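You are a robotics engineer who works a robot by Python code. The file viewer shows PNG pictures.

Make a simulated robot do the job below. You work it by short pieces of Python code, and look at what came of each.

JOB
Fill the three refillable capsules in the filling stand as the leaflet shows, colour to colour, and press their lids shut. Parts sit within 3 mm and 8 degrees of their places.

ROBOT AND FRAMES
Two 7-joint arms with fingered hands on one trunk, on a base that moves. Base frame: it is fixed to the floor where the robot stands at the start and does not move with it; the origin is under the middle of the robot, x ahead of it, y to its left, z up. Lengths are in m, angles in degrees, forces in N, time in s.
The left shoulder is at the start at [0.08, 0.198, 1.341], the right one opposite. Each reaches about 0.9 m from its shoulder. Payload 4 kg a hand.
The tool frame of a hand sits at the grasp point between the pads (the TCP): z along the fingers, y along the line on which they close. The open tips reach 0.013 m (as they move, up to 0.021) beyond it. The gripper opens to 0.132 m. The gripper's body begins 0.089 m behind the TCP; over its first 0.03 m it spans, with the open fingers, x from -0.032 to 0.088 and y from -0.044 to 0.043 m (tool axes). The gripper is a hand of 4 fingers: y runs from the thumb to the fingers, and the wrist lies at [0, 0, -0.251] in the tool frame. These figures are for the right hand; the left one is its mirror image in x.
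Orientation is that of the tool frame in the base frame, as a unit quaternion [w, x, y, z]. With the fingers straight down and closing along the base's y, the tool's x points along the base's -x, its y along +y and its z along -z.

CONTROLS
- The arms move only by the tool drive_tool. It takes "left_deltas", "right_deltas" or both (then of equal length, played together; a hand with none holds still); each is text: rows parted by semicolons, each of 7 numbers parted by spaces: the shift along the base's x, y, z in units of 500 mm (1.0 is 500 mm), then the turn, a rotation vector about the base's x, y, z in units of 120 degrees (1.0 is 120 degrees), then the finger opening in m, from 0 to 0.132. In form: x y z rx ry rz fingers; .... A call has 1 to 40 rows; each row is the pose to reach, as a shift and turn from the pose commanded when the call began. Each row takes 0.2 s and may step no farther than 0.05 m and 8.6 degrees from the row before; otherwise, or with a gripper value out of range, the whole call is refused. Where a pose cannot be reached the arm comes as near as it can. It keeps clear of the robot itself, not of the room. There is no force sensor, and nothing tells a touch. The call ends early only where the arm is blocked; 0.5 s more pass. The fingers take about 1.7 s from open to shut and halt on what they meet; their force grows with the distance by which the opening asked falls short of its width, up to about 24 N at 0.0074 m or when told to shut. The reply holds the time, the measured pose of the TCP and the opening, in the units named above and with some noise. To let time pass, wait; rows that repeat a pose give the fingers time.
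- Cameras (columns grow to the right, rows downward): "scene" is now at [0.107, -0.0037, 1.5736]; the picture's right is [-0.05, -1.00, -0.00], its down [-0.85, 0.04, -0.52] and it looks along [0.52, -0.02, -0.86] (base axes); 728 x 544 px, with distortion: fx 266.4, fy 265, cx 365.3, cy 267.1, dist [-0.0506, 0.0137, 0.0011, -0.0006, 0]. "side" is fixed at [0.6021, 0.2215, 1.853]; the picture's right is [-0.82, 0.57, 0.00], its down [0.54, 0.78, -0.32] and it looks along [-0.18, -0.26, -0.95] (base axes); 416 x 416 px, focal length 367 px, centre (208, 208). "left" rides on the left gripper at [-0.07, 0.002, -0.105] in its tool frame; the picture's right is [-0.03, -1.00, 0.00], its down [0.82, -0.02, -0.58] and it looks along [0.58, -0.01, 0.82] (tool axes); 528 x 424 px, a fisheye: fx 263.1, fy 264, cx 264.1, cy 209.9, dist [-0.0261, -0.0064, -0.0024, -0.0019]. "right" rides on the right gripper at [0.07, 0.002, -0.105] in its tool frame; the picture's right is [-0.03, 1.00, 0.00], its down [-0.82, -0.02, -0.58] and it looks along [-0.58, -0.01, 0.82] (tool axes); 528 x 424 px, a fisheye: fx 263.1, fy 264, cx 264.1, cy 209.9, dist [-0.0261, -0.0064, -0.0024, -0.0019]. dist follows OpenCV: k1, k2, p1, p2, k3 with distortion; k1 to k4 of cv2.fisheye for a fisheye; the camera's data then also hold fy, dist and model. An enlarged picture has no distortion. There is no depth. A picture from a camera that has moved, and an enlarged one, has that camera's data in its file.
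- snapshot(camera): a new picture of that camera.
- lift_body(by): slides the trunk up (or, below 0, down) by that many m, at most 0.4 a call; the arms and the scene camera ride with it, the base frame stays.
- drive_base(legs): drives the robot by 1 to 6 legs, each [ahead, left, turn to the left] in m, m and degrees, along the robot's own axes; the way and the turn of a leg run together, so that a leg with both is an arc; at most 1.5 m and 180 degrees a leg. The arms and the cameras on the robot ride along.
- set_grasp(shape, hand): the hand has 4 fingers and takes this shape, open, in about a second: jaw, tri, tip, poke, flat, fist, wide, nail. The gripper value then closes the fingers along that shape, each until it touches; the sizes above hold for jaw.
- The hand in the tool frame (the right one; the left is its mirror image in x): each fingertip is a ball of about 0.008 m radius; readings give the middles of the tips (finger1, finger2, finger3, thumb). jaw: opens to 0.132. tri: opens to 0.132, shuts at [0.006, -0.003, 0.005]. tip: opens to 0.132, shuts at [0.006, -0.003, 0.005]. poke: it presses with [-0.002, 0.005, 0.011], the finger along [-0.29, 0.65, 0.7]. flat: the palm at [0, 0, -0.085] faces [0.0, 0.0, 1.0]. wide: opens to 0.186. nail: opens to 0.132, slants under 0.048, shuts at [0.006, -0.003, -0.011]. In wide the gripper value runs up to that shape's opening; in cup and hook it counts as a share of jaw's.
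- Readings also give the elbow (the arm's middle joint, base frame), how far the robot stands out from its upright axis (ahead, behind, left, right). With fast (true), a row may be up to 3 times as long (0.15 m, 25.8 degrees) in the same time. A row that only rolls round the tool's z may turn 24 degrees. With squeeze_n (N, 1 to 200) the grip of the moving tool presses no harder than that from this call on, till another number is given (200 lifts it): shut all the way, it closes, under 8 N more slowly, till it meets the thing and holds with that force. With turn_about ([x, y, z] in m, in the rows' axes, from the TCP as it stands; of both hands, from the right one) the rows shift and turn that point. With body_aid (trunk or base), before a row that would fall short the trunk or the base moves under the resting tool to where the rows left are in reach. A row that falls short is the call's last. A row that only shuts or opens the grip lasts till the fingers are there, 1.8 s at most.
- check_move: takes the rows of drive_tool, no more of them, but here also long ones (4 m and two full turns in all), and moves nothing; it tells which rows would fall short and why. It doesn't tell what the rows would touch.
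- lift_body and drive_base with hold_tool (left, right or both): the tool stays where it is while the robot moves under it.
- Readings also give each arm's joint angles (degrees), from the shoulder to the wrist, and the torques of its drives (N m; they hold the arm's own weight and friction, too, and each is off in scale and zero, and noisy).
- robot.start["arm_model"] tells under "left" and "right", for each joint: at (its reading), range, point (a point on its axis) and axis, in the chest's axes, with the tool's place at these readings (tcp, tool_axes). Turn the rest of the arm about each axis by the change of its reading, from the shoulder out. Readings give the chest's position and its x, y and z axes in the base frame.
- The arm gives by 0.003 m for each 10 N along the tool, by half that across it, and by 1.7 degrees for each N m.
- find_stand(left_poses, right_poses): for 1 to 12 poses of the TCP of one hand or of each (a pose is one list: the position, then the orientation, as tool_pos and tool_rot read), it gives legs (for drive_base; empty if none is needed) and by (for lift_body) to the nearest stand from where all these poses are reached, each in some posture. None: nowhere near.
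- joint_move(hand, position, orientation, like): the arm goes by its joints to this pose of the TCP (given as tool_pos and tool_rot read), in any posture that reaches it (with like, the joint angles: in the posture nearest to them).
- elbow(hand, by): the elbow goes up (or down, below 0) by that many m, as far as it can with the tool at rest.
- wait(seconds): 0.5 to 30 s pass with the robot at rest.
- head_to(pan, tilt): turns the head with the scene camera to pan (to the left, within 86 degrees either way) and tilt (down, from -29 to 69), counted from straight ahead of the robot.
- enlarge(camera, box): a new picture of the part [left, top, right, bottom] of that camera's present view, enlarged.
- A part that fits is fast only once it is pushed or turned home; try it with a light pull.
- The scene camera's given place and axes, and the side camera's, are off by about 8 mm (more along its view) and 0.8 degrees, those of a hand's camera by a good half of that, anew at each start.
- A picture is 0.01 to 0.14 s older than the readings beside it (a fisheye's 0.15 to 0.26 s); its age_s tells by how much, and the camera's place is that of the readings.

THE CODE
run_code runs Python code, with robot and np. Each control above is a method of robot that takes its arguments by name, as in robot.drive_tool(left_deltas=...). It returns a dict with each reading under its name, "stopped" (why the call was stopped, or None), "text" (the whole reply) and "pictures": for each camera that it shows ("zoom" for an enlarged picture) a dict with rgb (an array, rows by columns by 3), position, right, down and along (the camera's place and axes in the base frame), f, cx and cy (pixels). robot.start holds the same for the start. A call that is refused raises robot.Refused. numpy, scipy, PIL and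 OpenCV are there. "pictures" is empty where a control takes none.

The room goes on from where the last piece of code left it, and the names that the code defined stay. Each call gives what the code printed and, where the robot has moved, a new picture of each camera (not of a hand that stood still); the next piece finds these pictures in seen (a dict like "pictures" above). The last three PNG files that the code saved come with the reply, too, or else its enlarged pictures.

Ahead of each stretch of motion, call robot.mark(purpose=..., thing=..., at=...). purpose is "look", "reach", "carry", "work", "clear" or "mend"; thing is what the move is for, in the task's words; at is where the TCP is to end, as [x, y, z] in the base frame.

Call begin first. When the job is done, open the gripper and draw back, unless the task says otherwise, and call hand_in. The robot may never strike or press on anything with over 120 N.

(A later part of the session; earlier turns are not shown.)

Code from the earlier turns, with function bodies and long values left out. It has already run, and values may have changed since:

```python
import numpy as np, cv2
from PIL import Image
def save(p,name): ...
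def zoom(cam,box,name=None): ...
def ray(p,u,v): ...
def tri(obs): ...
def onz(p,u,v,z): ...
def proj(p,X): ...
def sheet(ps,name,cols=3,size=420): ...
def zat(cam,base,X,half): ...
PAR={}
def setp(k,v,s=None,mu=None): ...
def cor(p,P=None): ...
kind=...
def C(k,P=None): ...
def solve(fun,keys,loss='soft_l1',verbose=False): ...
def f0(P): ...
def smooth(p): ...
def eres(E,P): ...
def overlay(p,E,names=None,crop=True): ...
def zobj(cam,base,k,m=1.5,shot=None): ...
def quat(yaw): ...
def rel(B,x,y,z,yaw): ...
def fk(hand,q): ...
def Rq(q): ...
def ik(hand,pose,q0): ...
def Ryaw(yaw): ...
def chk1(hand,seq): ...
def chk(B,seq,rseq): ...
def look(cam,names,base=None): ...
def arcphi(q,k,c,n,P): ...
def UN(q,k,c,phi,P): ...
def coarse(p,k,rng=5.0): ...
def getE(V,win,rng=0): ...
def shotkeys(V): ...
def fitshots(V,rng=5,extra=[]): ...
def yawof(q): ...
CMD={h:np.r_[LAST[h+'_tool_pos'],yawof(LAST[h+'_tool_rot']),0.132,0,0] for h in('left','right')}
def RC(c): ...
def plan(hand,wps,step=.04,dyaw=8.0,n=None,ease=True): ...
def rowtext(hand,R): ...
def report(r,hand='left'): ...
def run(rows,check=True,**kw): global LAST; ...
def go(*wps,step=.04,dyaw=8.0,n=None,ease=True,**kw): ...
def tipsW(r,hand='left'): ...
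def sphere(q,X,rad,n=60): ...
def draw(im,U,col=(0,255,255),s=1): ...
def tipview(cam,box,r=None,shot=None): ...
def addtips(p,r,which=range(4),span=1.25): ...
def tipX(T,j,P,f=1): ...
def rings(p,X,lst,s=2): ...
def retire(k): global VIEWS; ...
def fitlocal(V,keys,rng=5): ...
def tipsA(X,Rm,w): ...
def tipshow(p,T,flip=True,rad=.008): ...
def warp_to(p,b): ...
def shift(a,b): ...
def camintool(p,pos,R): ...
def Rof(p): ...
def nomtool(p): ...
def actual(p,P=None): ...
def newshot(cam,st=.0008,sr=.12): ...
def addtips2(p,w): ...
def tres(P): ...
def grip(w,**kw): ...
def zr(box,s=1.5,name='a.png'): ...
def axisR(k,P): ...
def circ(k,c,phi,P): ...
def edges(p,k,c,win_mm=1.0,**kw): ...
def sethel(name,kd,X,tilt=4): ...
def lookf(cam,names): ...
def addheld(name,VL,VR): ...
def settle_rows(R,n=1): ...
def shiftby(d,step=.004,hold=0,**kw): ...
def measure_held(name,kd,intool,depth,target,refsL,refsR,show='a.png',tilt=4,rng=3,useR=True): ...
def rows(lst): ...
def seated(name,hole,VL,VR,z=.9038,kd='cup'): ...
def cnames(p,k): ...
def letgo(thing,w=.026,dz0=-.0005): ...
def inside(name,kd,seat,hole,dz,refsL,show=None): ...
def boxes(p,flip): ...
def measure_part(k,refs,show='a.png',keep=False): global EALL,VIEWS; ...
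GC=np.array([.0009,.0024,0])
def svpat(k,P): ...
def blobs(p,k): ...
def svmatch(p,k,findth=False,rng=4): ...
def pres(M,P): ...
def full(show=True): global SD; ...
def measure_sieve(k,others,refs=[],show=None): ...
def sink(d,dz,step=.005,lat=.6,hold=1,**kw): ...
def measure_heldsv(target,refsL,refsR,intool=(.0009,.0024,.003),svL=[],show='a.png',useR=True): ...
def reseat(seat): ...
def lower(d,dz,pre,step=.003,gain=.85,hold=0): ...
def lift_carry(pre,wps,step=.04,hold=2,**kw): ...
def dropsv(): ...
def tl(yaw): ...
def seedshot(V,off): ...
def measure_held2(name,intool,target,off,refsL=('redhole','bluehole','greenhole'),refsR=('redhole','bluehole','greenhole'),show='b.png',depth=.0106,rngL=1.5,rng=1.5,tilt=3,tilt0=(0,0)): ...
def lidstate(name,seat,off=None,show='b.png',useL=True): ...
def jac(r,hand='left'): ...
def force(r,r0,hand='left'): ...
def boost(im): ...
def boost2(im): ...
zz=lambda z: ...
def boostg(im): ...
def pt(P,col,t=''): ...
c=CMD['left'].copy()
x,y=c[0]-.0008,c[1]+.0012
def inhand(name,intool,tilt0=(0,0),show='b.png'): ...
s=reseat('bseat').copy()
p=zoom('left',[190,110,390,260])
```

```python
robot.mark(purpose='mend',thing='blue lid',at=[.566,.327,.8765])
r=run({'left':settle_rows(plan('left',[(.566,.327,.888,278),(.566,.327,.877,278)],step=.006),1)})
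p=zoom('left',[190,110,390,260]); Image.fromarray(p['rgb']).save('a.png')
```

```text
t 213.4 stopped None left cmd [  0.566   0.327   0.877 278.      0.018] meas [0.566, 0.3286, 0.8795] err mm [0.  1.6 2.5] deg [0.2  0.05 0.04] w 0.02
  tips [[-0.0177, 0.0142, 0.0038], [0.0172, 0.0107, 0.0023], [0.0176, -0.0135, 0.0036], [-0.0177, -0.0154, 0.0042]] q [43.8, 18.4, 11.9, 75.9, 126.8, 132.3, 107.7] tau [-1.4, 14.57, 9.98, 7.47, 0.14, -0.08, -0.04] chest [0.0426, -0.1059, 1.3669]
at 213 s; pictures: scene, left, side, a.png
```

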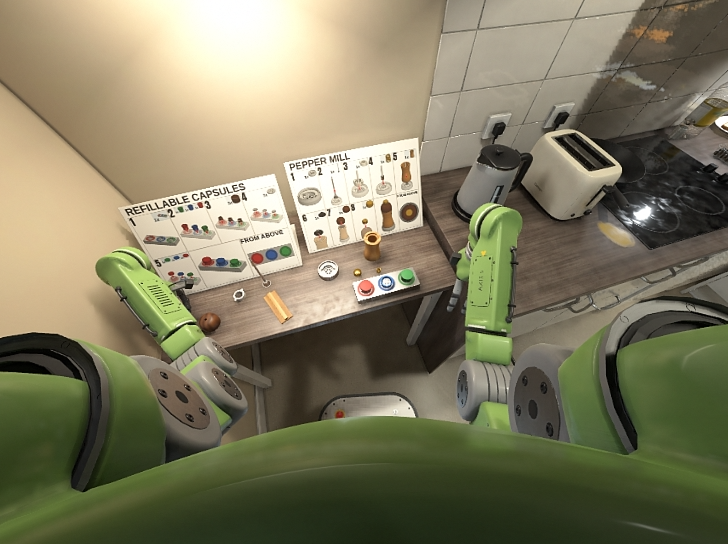

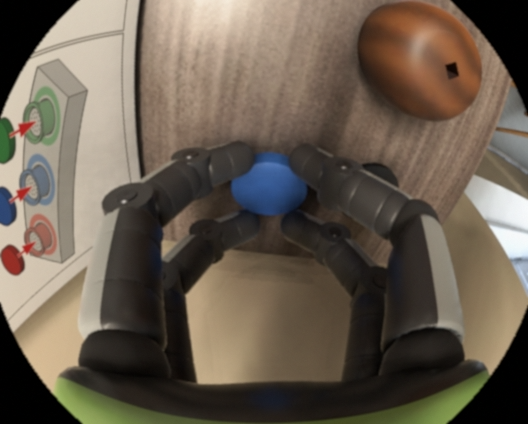

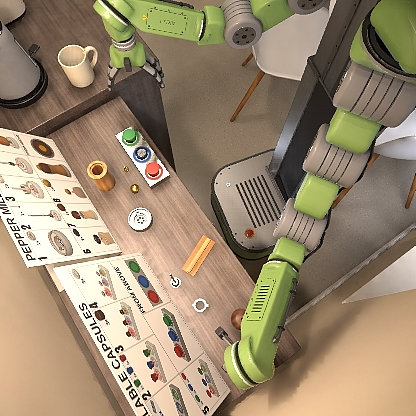

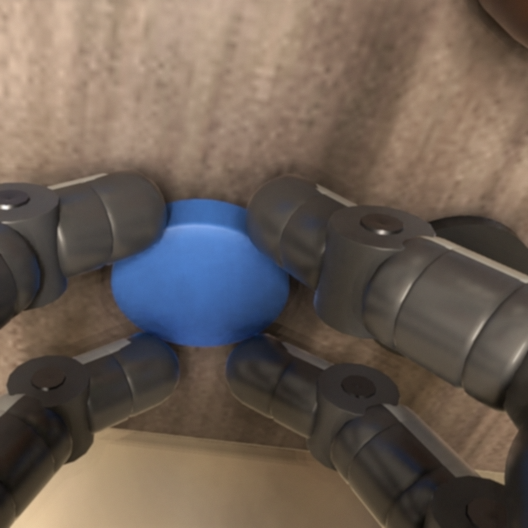

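```python
c=CMD['left'].copy()
R=np.array([[c[0],c[1],c[2],278,.024,4.35,1.16],[c[0],c[1],c[2],278,.035,4.35,1.16],[c[0],c[1],c[2]+.0005,278,.035,2.2,.6],[c[0],c[1],c[2]+.0005,278,.035,0,0],[c[0],c[1],c[2]+.0005,278,.035,0,0]])
r=run({'left':R})
kind['blid']='lid'
for a,v in zip('xyz',(.5665,.329,.8725)): setp('blid.'+a,v,.004 if a!='z' else .0002)
V=lookf('left',['blid']); seedshot(V,(-.0012,.0013,.0024)); E=fitlocal(V,['blid.x','blid.y'],4); X,Rm=actual(V[0][0]); d=C('blid')-(X+Rm@GC); print(C('blid'),np.round(d*1000,1),np.sqrt(np.mean(eres(E,PAR)**2)))
p=zoom('left',[190,110,390,260]); sheet([p,overlay(V[0][0],E)],'a.png',2,600)
```

```text
t 215.5 stopped None left cmd [  0.566    0.327    0.8775 278.       0.035 ] meas [0.5653, 0.3283, 0.8786] err mm [-0.7  1.3  1.1] deg [-0.17  0.15  0.11] w 0.0349
  tips [[-0.0177, 0.0251, 0.0059], [0.0186, 0.0257, 0.0059], [0.0182, -0.0261, 0.0053], [-0.0195, -0.0245, 0.0047]] q [46.1, 19.5, 11.7, 74.6, 130.3, 134.1, 105.4] tau [-1.33, 17.66, 11.26, 8.01, 0.09, -0.19, 0.0] chest [0.0431, -0.1054, 1.3668]
[0.5702 0.3338 0.8725] [ 3.1  4.3 -7.4] 0.045572447696524875
at 216 s; pictures: scene, left, side, a.png
```

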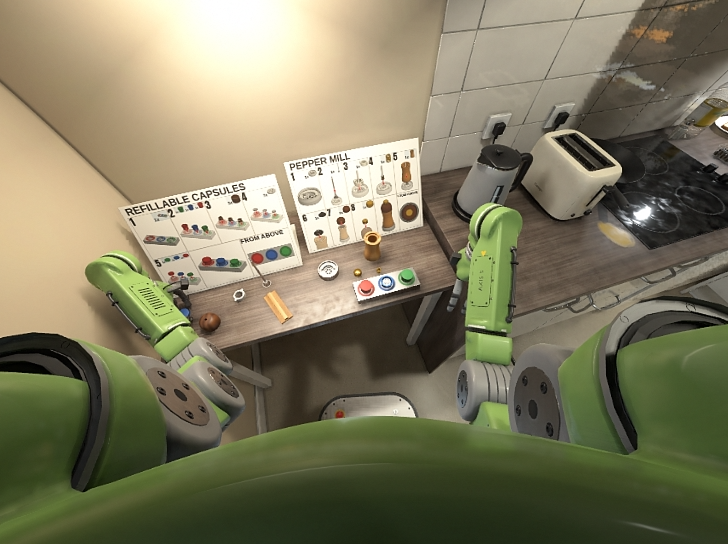

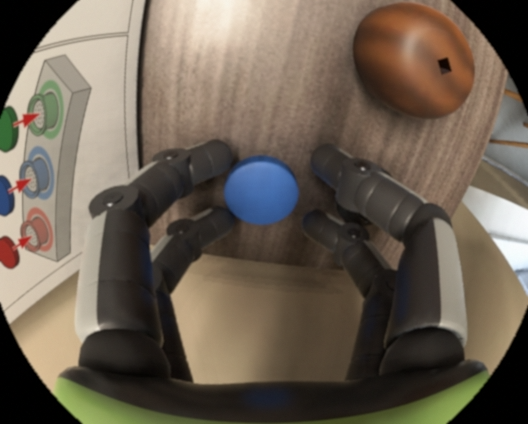

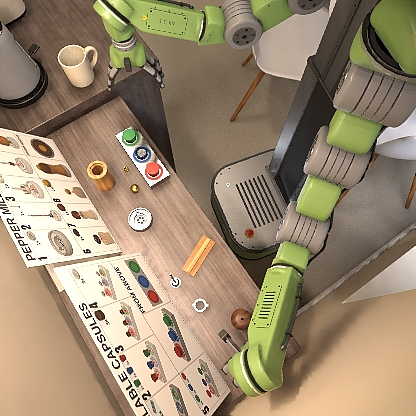

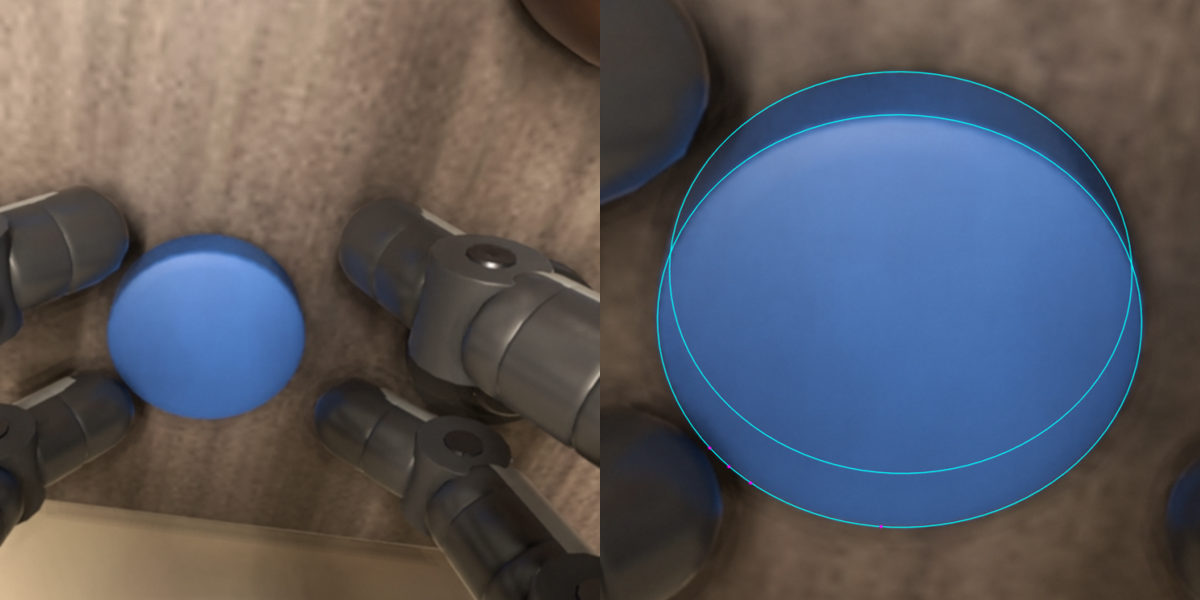

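```python
c=CMD['left'].copy(); dx,dy=.0036,.0046
r=run({'left':rows([(dx,dy,-.001,.035),(dx,dy,-.003,.035),(dx,dy,-.0046,.035),(dx,dy,-.0046,.035)])})
d,V=measure_part('blid',[],show=None)
V=lookf('left',['blid']); seedshot(V,(-.0012,.0013,.0024)); X,Rm=actual(V[0][0])
p=zoom('left',[190,110,390,260]); Image.fromarray(p['rgb']).save('a.png')
```

```text
t 216.4 stopped None left cmd [  0.5696   0.3316   0.8729 278.       0.035 ] meas [0.5688, 0.3326, 0.875] err mm [-0.8  1.   2.1] deg [-0.01  0.16  0.19] w 0.0349
  tips [[-0.0177, 0.0251, 0.0059], [0.0186, 0.0257, 0.0059], [0.0182, -0.0261, 0.0053], [-0.0195, -0.0245, 0.0047]] q [46.4, 20.9, 10.6, 73.1, 131.7, 132.0, 106.5] tau [-2.14, 16.08, 10.55, 8.03, 0.21, -0.14, 0.02] chest [0.0431, -0.1056, 1.3668]
actual [0.5685 0.3338 0.8755] -cmd [-1.1  2.2  2.6] axis [-0.0015 -0.0021 -1.    ] | part top - grasp centre mm [-0.6 -1.2 -3. ] map [0.5702 0.3338 0.8725] seen [0.5701 0.3338 0.8725] rms 0.24
at 216 s; pictures: scene, left, side, a.png
```

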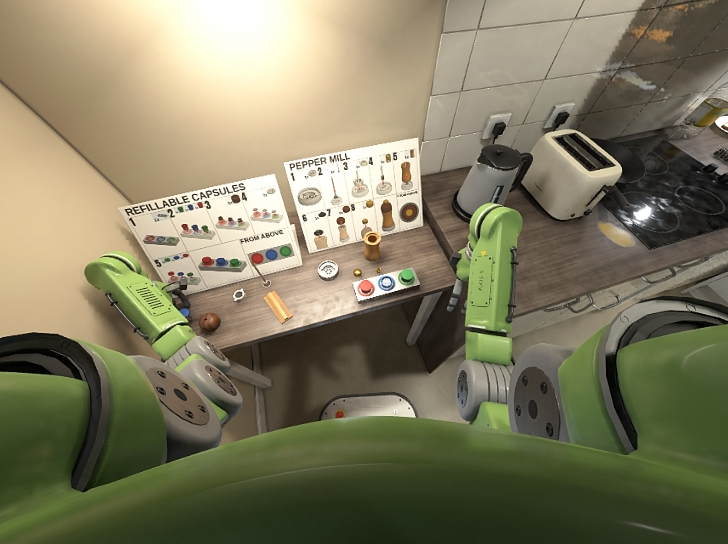

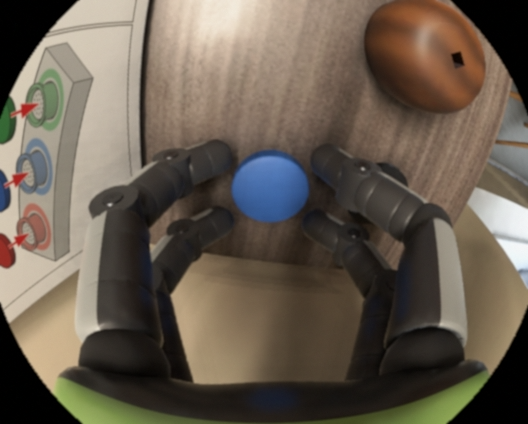

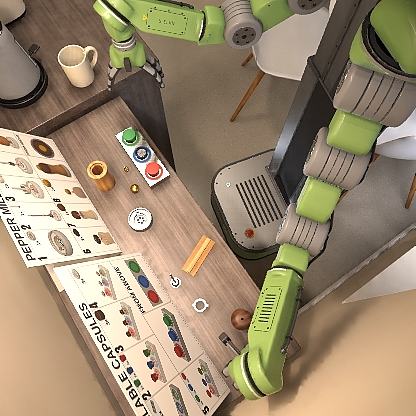

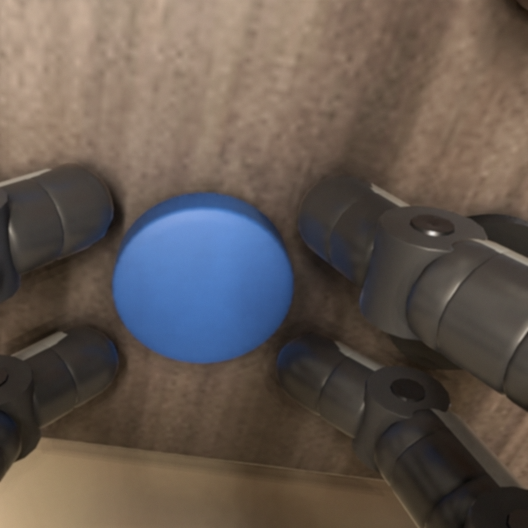

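```python
r=run({'left':rows([(0,0,-.0004,.03),(0,0,-.0004,.025),(0,0,-.0004,.018)])},squeeze_n=7)
pA=zoom('left',[190,110,390,260])
robot.mark(purpose='carry',thing='blue lid',at=[float(s[0]+.003),float(s[1]-.003),.912])
r=run({'left':rows([(0,0,.004,.018),(0,-.001,.012,.018),(-.002,-.006,.025,.018)])})
pB=zoom('left',[190,110,390,260]); sheet([pA,pB],'a.png',2,600)
it=inhand('heldb',(-.0003,.0013,.0025),show=None)
```

```text
t 218.1 stopped None left cmd [  0.5696   0.3316   0.8725 278.       0.018 ] meas [0.5702, 0.3329, 0.8744] err mm [0.6 1.3 1.9] deg [-0.01  0.16  0.19] w 0.0215
  tips [[-0.0185, 0.0154, 0.0043], [0.0175, 0.0129, 0.0033], [0.0182, -0.0155, 0.0037], [-0.0193, -0.0151, 0.0019]] q [46.3, 20.9, 10.5, 73.0, 131.9, 131.7, 106.8] tau [-1.21, 17.46, 11.74, 8.35, 0.13, -0.16, 0.0] chest [0.0432, -0.1055, 1.3668]
t 219.2 stopped None left cmd [  0.5676   0.3256   0.8975 278.       0.018 ] meas [0.5651, 0.3265, 0.8973] err mm [-2.5  0.9 -0.2] deg [-0.   -0.    0.19] w 0.0209
  tips [[-0.0185, 0.0154, 0.0043], [0.0175, 0.0129, 0.0033], [0.0182, -0.0155, 0.0037], [-0.0192, -0.0153, 0.0045]] q [45.9, 18.8, 14.7, 75.4, 126.3, 139.7, 101.6] tau [-1.61, 16.67, 11.84, 8.43, 0.02, -0.09, 0.03] chest [0.0429, -0.1058, 1.3668]
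in tool [0.4 1.1 1.7] tilt [-0.1  0.1] axis in tool [ 0.0014  0.0024 -1.    ] [13, 7]
at 219 s; pictures: scene, left, side, a.png
```

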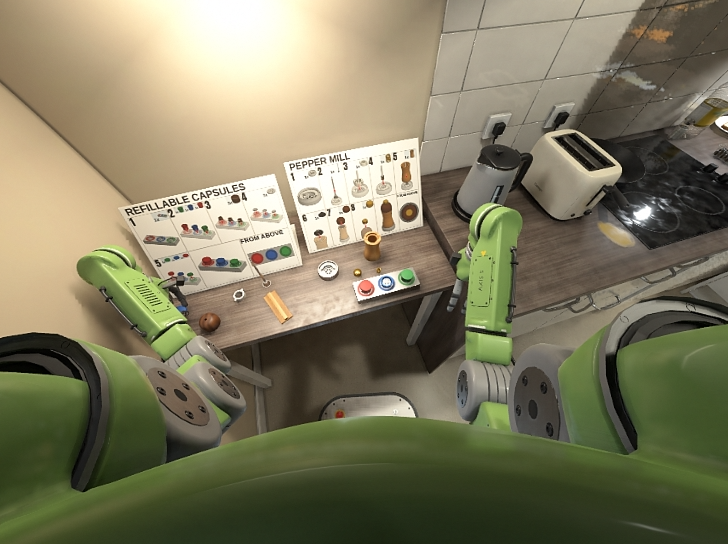

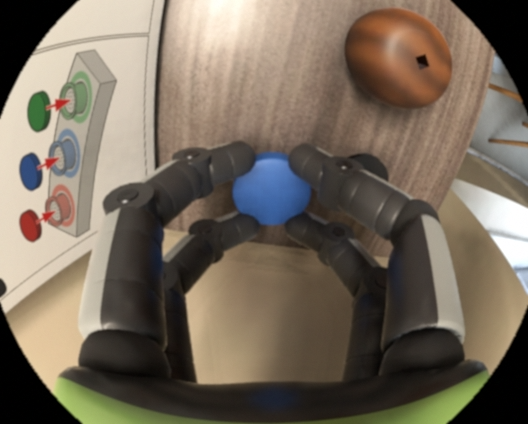

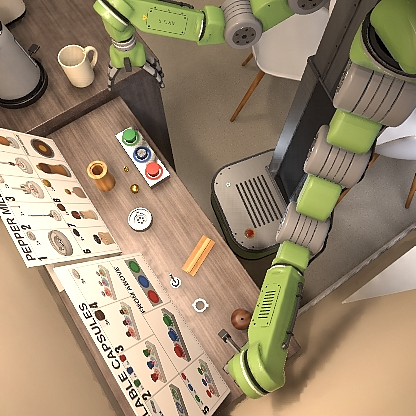

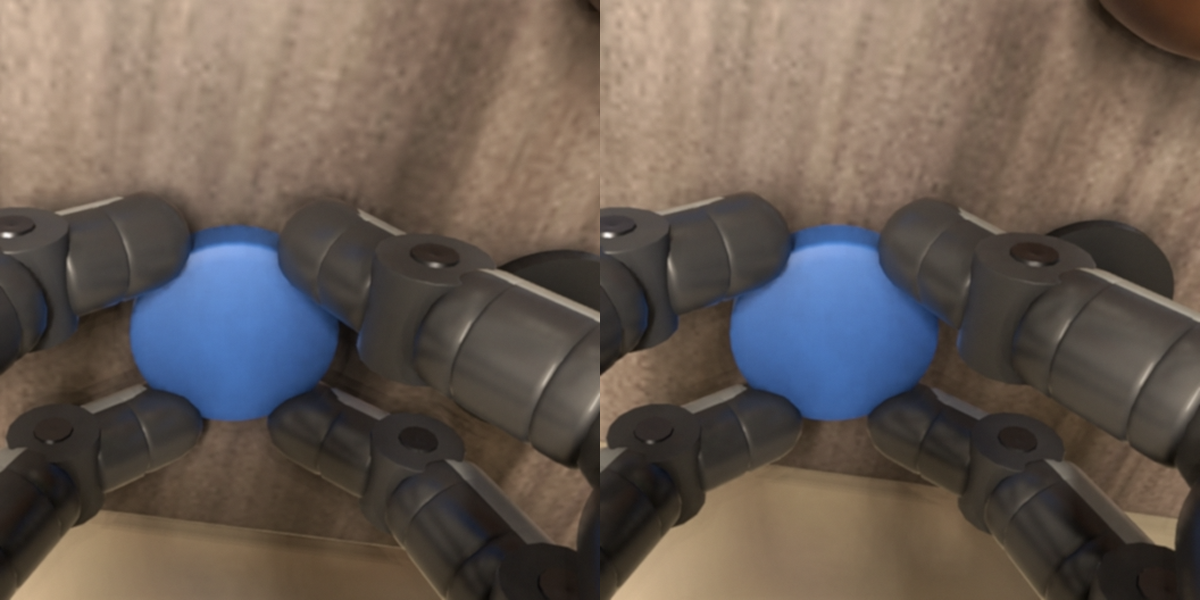

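```python
retire('blid')
R=settle_rows(plan('left',[(.552,.295,.94,274),(.505,.13,.955,243),(.497,-.05,.955,207),(s[0]+.003,s[1]+.025,.945,171),(s[0]+.0028,s[1]-.0025,.9225,168)],step=.04),2); print(len(R))
r=run({'left':R})
d,it,off,VV=measure_held2('heldb',it,s,(-.0022,.003,.002),rngL=2.5,rng=2)
zr([225,275,310,350],name='a.png');
```

```text
20
t 224.2 stopped None left cmd [  0.485   -0.2941   0.9225 168.       0.018 ] meas [0.4858, -0.2926, 0.9241] err mm [0.8 1.5 1.6] deg [-0.02 -0.23  0.07] w 0.0205
  tips [[-0.0185, 0.0154, 0.0043], [0.0176, 0.012, 0.0039], [0.0182, -0.0155, 0.0037], [-0.0188, -0.0152, 0.0027]] q [-35.3, 14.7, 27.4, 68.4, 124.0, 142.4, 70.6] tau [-0.77, 16.6, 12.1, 7.92, 0.01, -0.08, -0.04] chest [0.043, -0.1084, 1.3667]
actual [ 0.4829 -0.2906  0.9239] -cmd [-2.2  3.6  1.4] axis [ 0.0022 -0.0008 -1.    ] | held top [ 0.4834 -0.2918  0.9218] tilt [-1.  -0.2] in tool [0.7 1.1 2.1] | bottom-target mm [ 1.1 -0.3  7.5] n [13, 7, 2, 12] [20, 12, 14, 0, 22, 11] rms 0.44 0.52
at 224 s; pictures: scene, left, side, b.png, a.png
```

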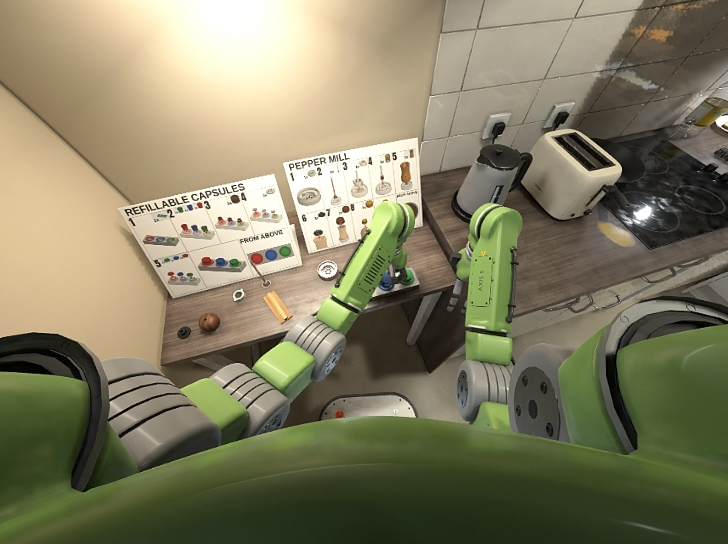

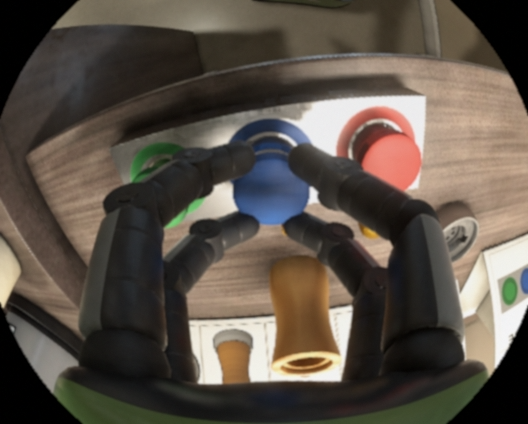

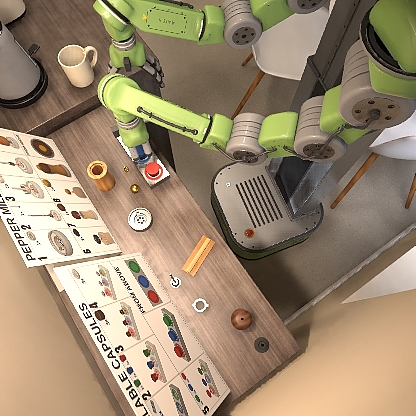

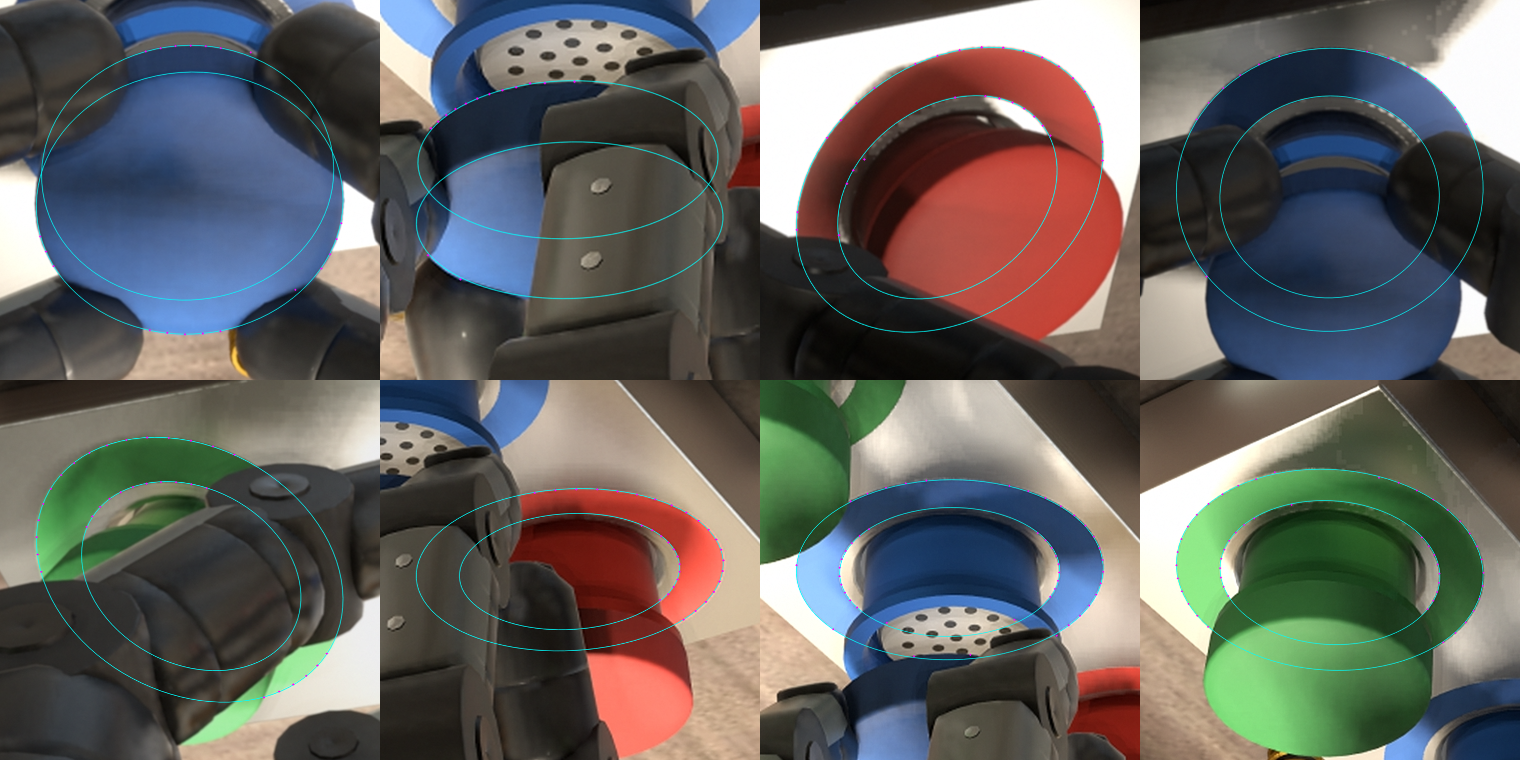

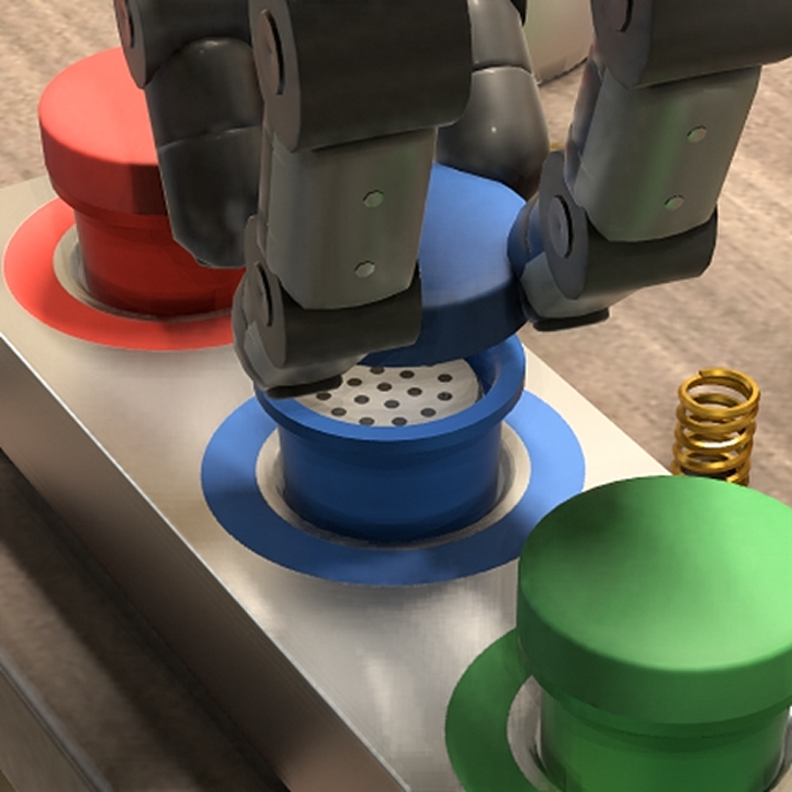

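```python
r=lower(d,.0058,.0025,step=.003,gain=.7,hold=1)
d,it,off,VV=measure_held2('heldb',it,s,off,rngL=2,rng=1.5)
zr([225,275,310,350],name='a.png');
```

```text
t 225.5 stopped None left cmd [  0.4842  -0.2939   0.9167 168.       0.018 ] meas [0.4838, -0.2923, 0.9179] err mm [-0.4  1.6  1.2] deg [-0.02 -0.23  0.07] w 0.0199
  tips [[-0.0185, 0.0154, 0.0043], [0.0182, 0.0123, 0.003], [0.0182, -0.0155, 0.0037], [-0.0177, -0.0156, 0.0041]] q [-35.4, 14.6, 26.4, 68.7, 125.0, 141.1, 71.7] tau [-1.17, 17.02, 12.36, 8.0, 0.06, -0.15, 0.01] chest [0.043, -0.1086, 1.3667]
actual [ 0.4817 -0.2899  0.9185] -cmd [-2.6  3.9  1.8] axis [ 0.002  -0.0006 -1.    ] | held top [ 0.4812 -0.2912  0.9167] tilt [-0.5 -0.8] in tool [-0.2  1.3  1.8] | bottom-target mm [-0.9  0.4  2.4] n [16, 9, 3, 14] [20, 12, 16, 8, 23, 12] rms 1.05 0.55
at 226 s; pictures: scene, left, side, b.png, a.png
```

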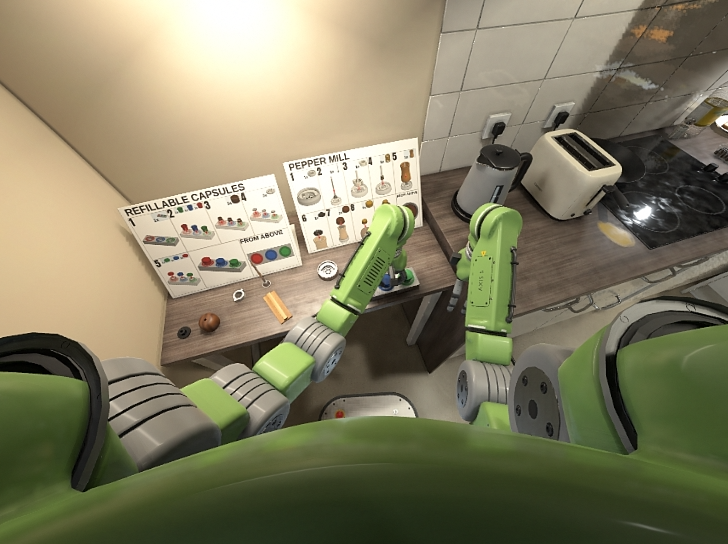

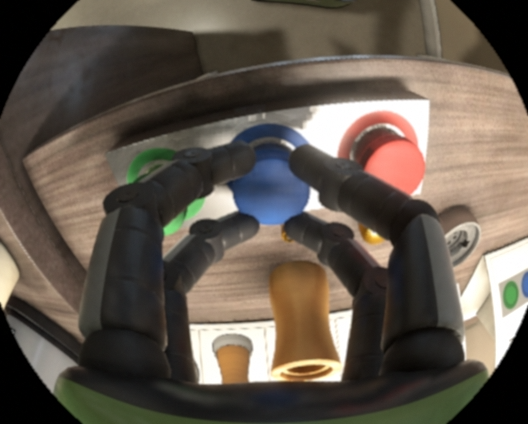

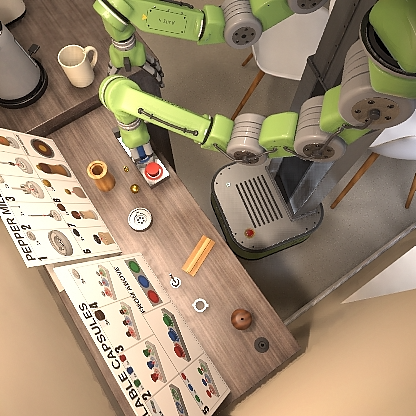

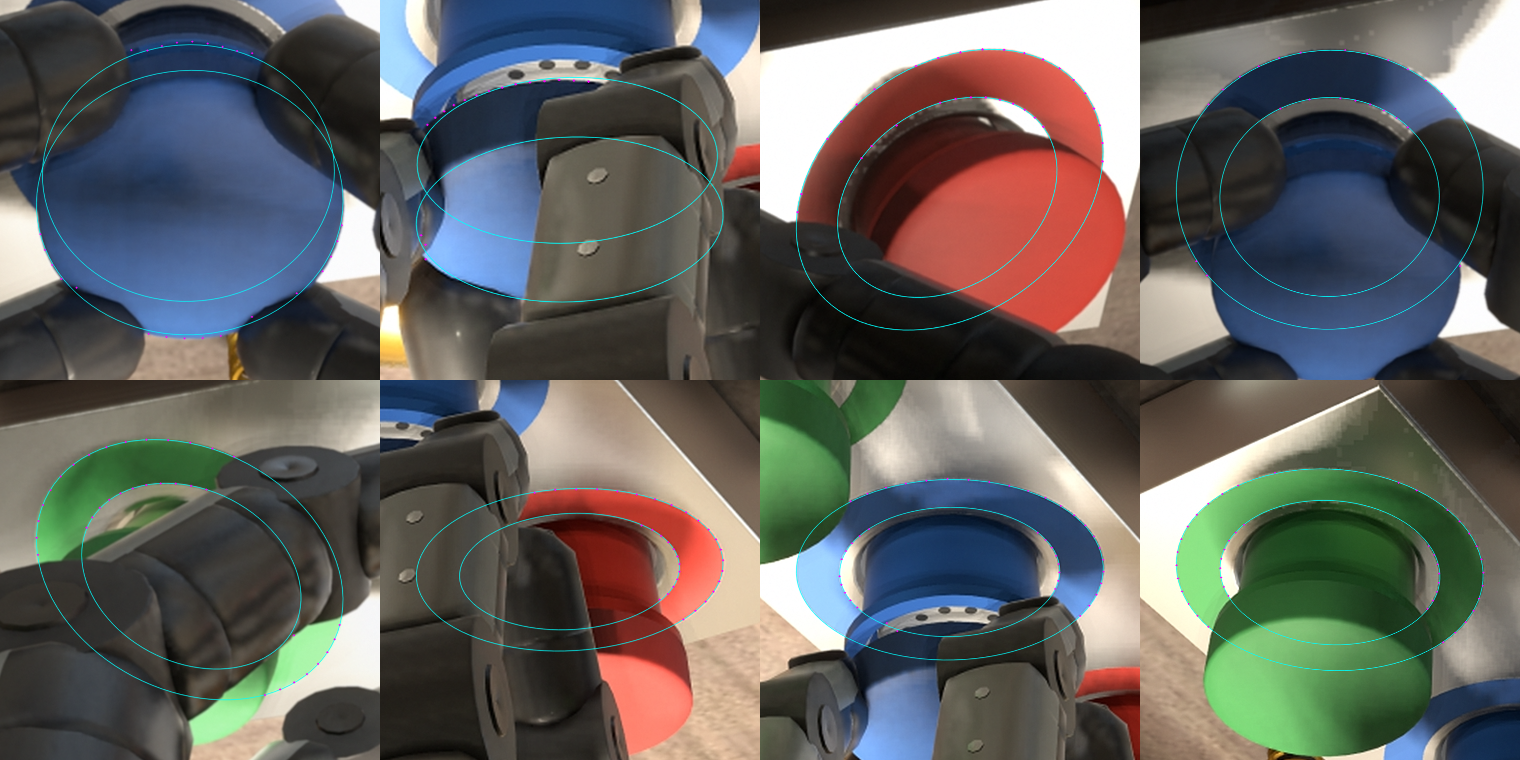

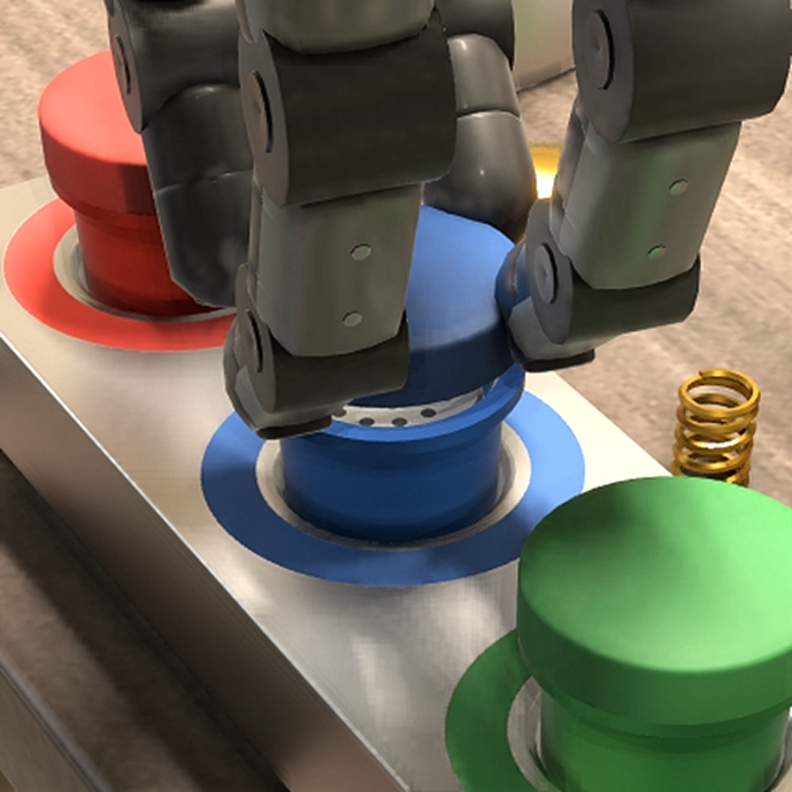

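```python
r=lower(d,.006,.0015,step=.003,gain=.55,hold=1)
d,it,off,VV=measure_held2('heldb',it,s,off,rngL=2,rng=1.5)
B0=zr([225,275,310,350],name='a.png');
```

```text
t 226.8 stopped None left cmd [  0.4847  -0.2941   0.9107 168.       0.018 ] meas [0.4842, -0.2936, 0.9141] err mm [-0.5  0.5  3.4] deg [-0.04 -0.34  0.07] w 0.0202
  tips [[-0.0185, 0.0154, 0.0043], [0.0182, 0.0131, 0.0042], [0.0188, -0.015, 0.0044], [-0.0177, -0.0156, 0.0041]] q [-35.4, 15.0, 25.4, 68.7, 126.1, 139.7, 72.8] tau [-0.84, 16.01, 10.87, 7.34, 0.03, -0.05, -0.06] chest [0.0429, -0.1086, 1.3668]
actual [ 0.4824 -0.29    0.9136] -cmd [-2.4  4.   2.9] axis [ 0.003  -0.0023 -1.    ] | held top [ 0.4826 -0.2913  0.9118] tilt [-0.8 -0.4] in tool [0.5 1.2 1.8] | bottom-target mm [ 0.5  0.2 -2.5] n [16, 9, 3, 12] [18, 13, 13, 2, 23, 12] rms 0.65 0.42
at 227 s; pictures: scene, left, side, b.png, a.png
```

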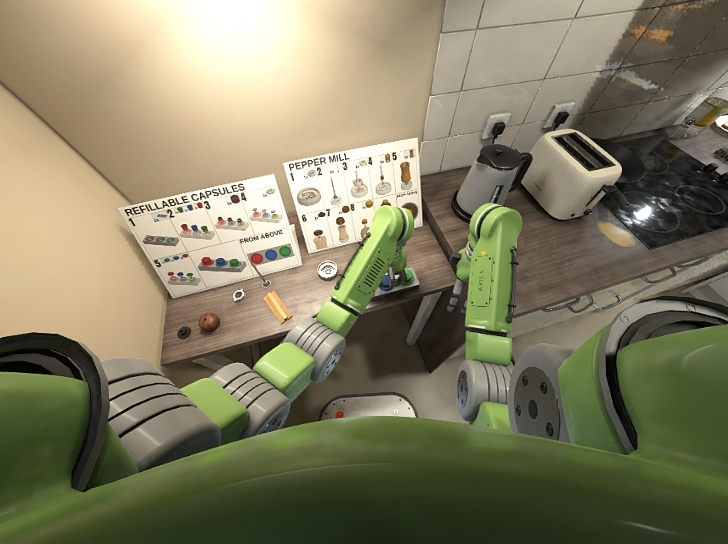

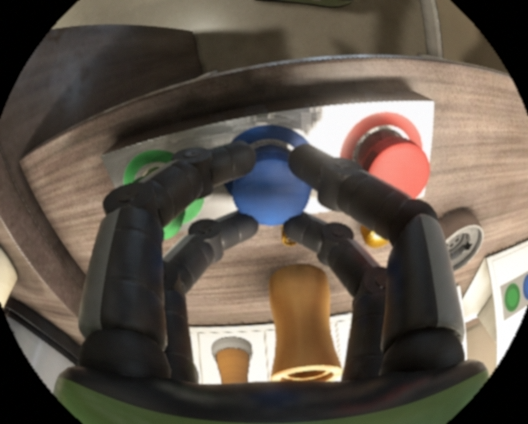

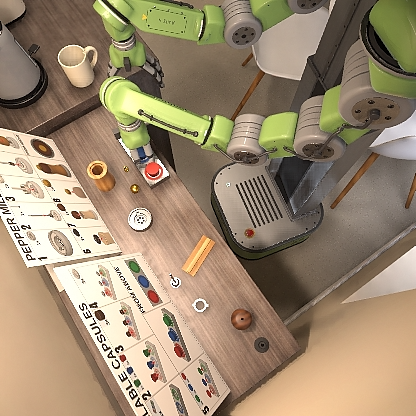

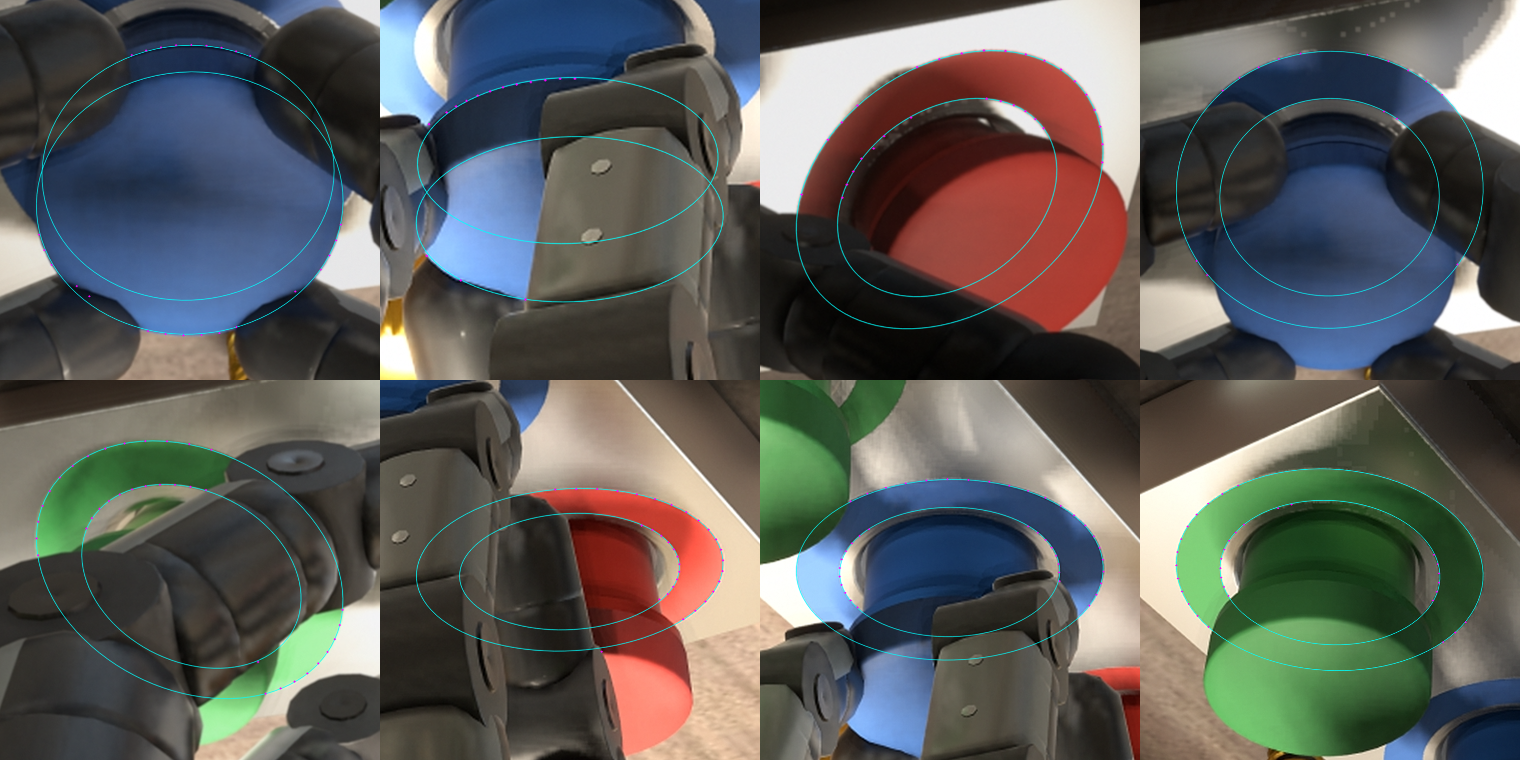

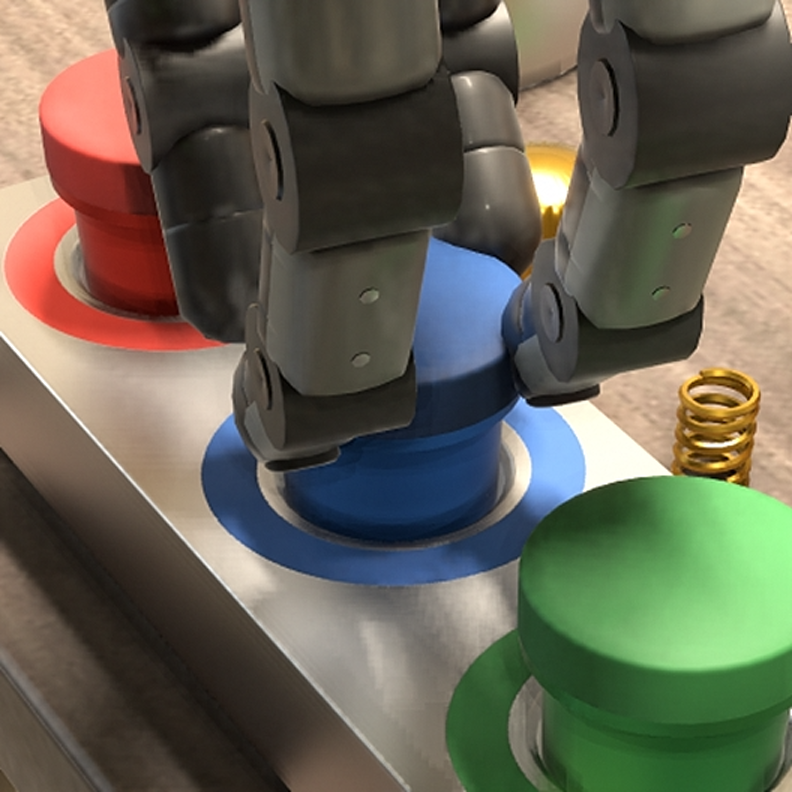

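```python
c=CMD['left'].copy()
robot.mark(purpose='clear',thing='blue lid',at=[float(c[0]),float(c[1]),float(c[2])])
r=run({'left':rows([(0,0,0,.025),(0,0,0,.034)])},squeeze_n=10)
assert r['left_width']>.032 and min(abs(t[1]) for t in r['left_fingertips'])>.0228
robot.mark(purpose='reach',thing='blue lid (to press it shut)',at=[float(c[0]-.0004),float(c[1]),float(c[2]+.0178)])
r=run({'left':rows([(0,0,.006,.034),(0,0,.014,.034),(-.0004,0,.0178,.028),(-.0004,0,.0178,.014),(-.0004,0,.0178,0.0)])}); r0=r
off=lidstate('heldb','bseat',off)
B1=zr([225,275,310,350],name='a.png');
```

```text
t 228.3 stopped None left cmd [  0.4847  -0.2941   0.9107 168.       0.034 ] meas [0.4846, -0.2928, 0.9122] err mm [-0.1  1.3  1.5] deg [-0.02 -0.23  0.07] w 0.0351
  tips [[-0.0188, 0.026, 0.0055], [0.0182, 0.025, 0.0051], [0.0177, -0.0243, 0.0051], [-0.0178, -0.0252, 0.004]] q [-35.4, 15.0, 25.3, 68.7, 126.2, 139.6, 72.8] tau [-1.33, 17.02, 12.17, 8.31, 0.09, -0.13, 0.01] chest [0.043, -0.1086, 1.3667]
t 231.0 stopped None left cmd [  0.4843  -0.2941   0.9285 168.       0.    ] meas [0.4838, -0.2914, 0.9296] err mm [-0.5  2.7  1.1] deg [-0.02 -0.23  0.07] w 0.0
  tips [[-0.0181, 0.0057, 0.007], [0.0172, 0.0054, 0.0051], [0.0182, -0.0071, 0.0051], [-0.0175, -0.0054, 0.0061]] q [-35.4, 13.9, 28.9, 68.6, 122.4, 144.5, 69.1] tau [-1.24, 16.51, 12.33, 8.15, 0.08, -0.17, 0.01] chest [0.0431, -0.1086, 1.3667]
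actual [ 0.4814 -0.2891  0.9311] -cmd [-3.   5.   2.6] axis [ 0.0021 -0.0012 -1.    ] grasp centre - seat [-0.5 -0.  27.4] [21, 16, 19, 4, 19, 12]
heldb top - seat [0.6  0.53 8.19] tilt [-0.2  0.2] [14, 1, 12, 22] rms 0.43
at 231 s; pictures: scene, left, side, b.png, a.png
```

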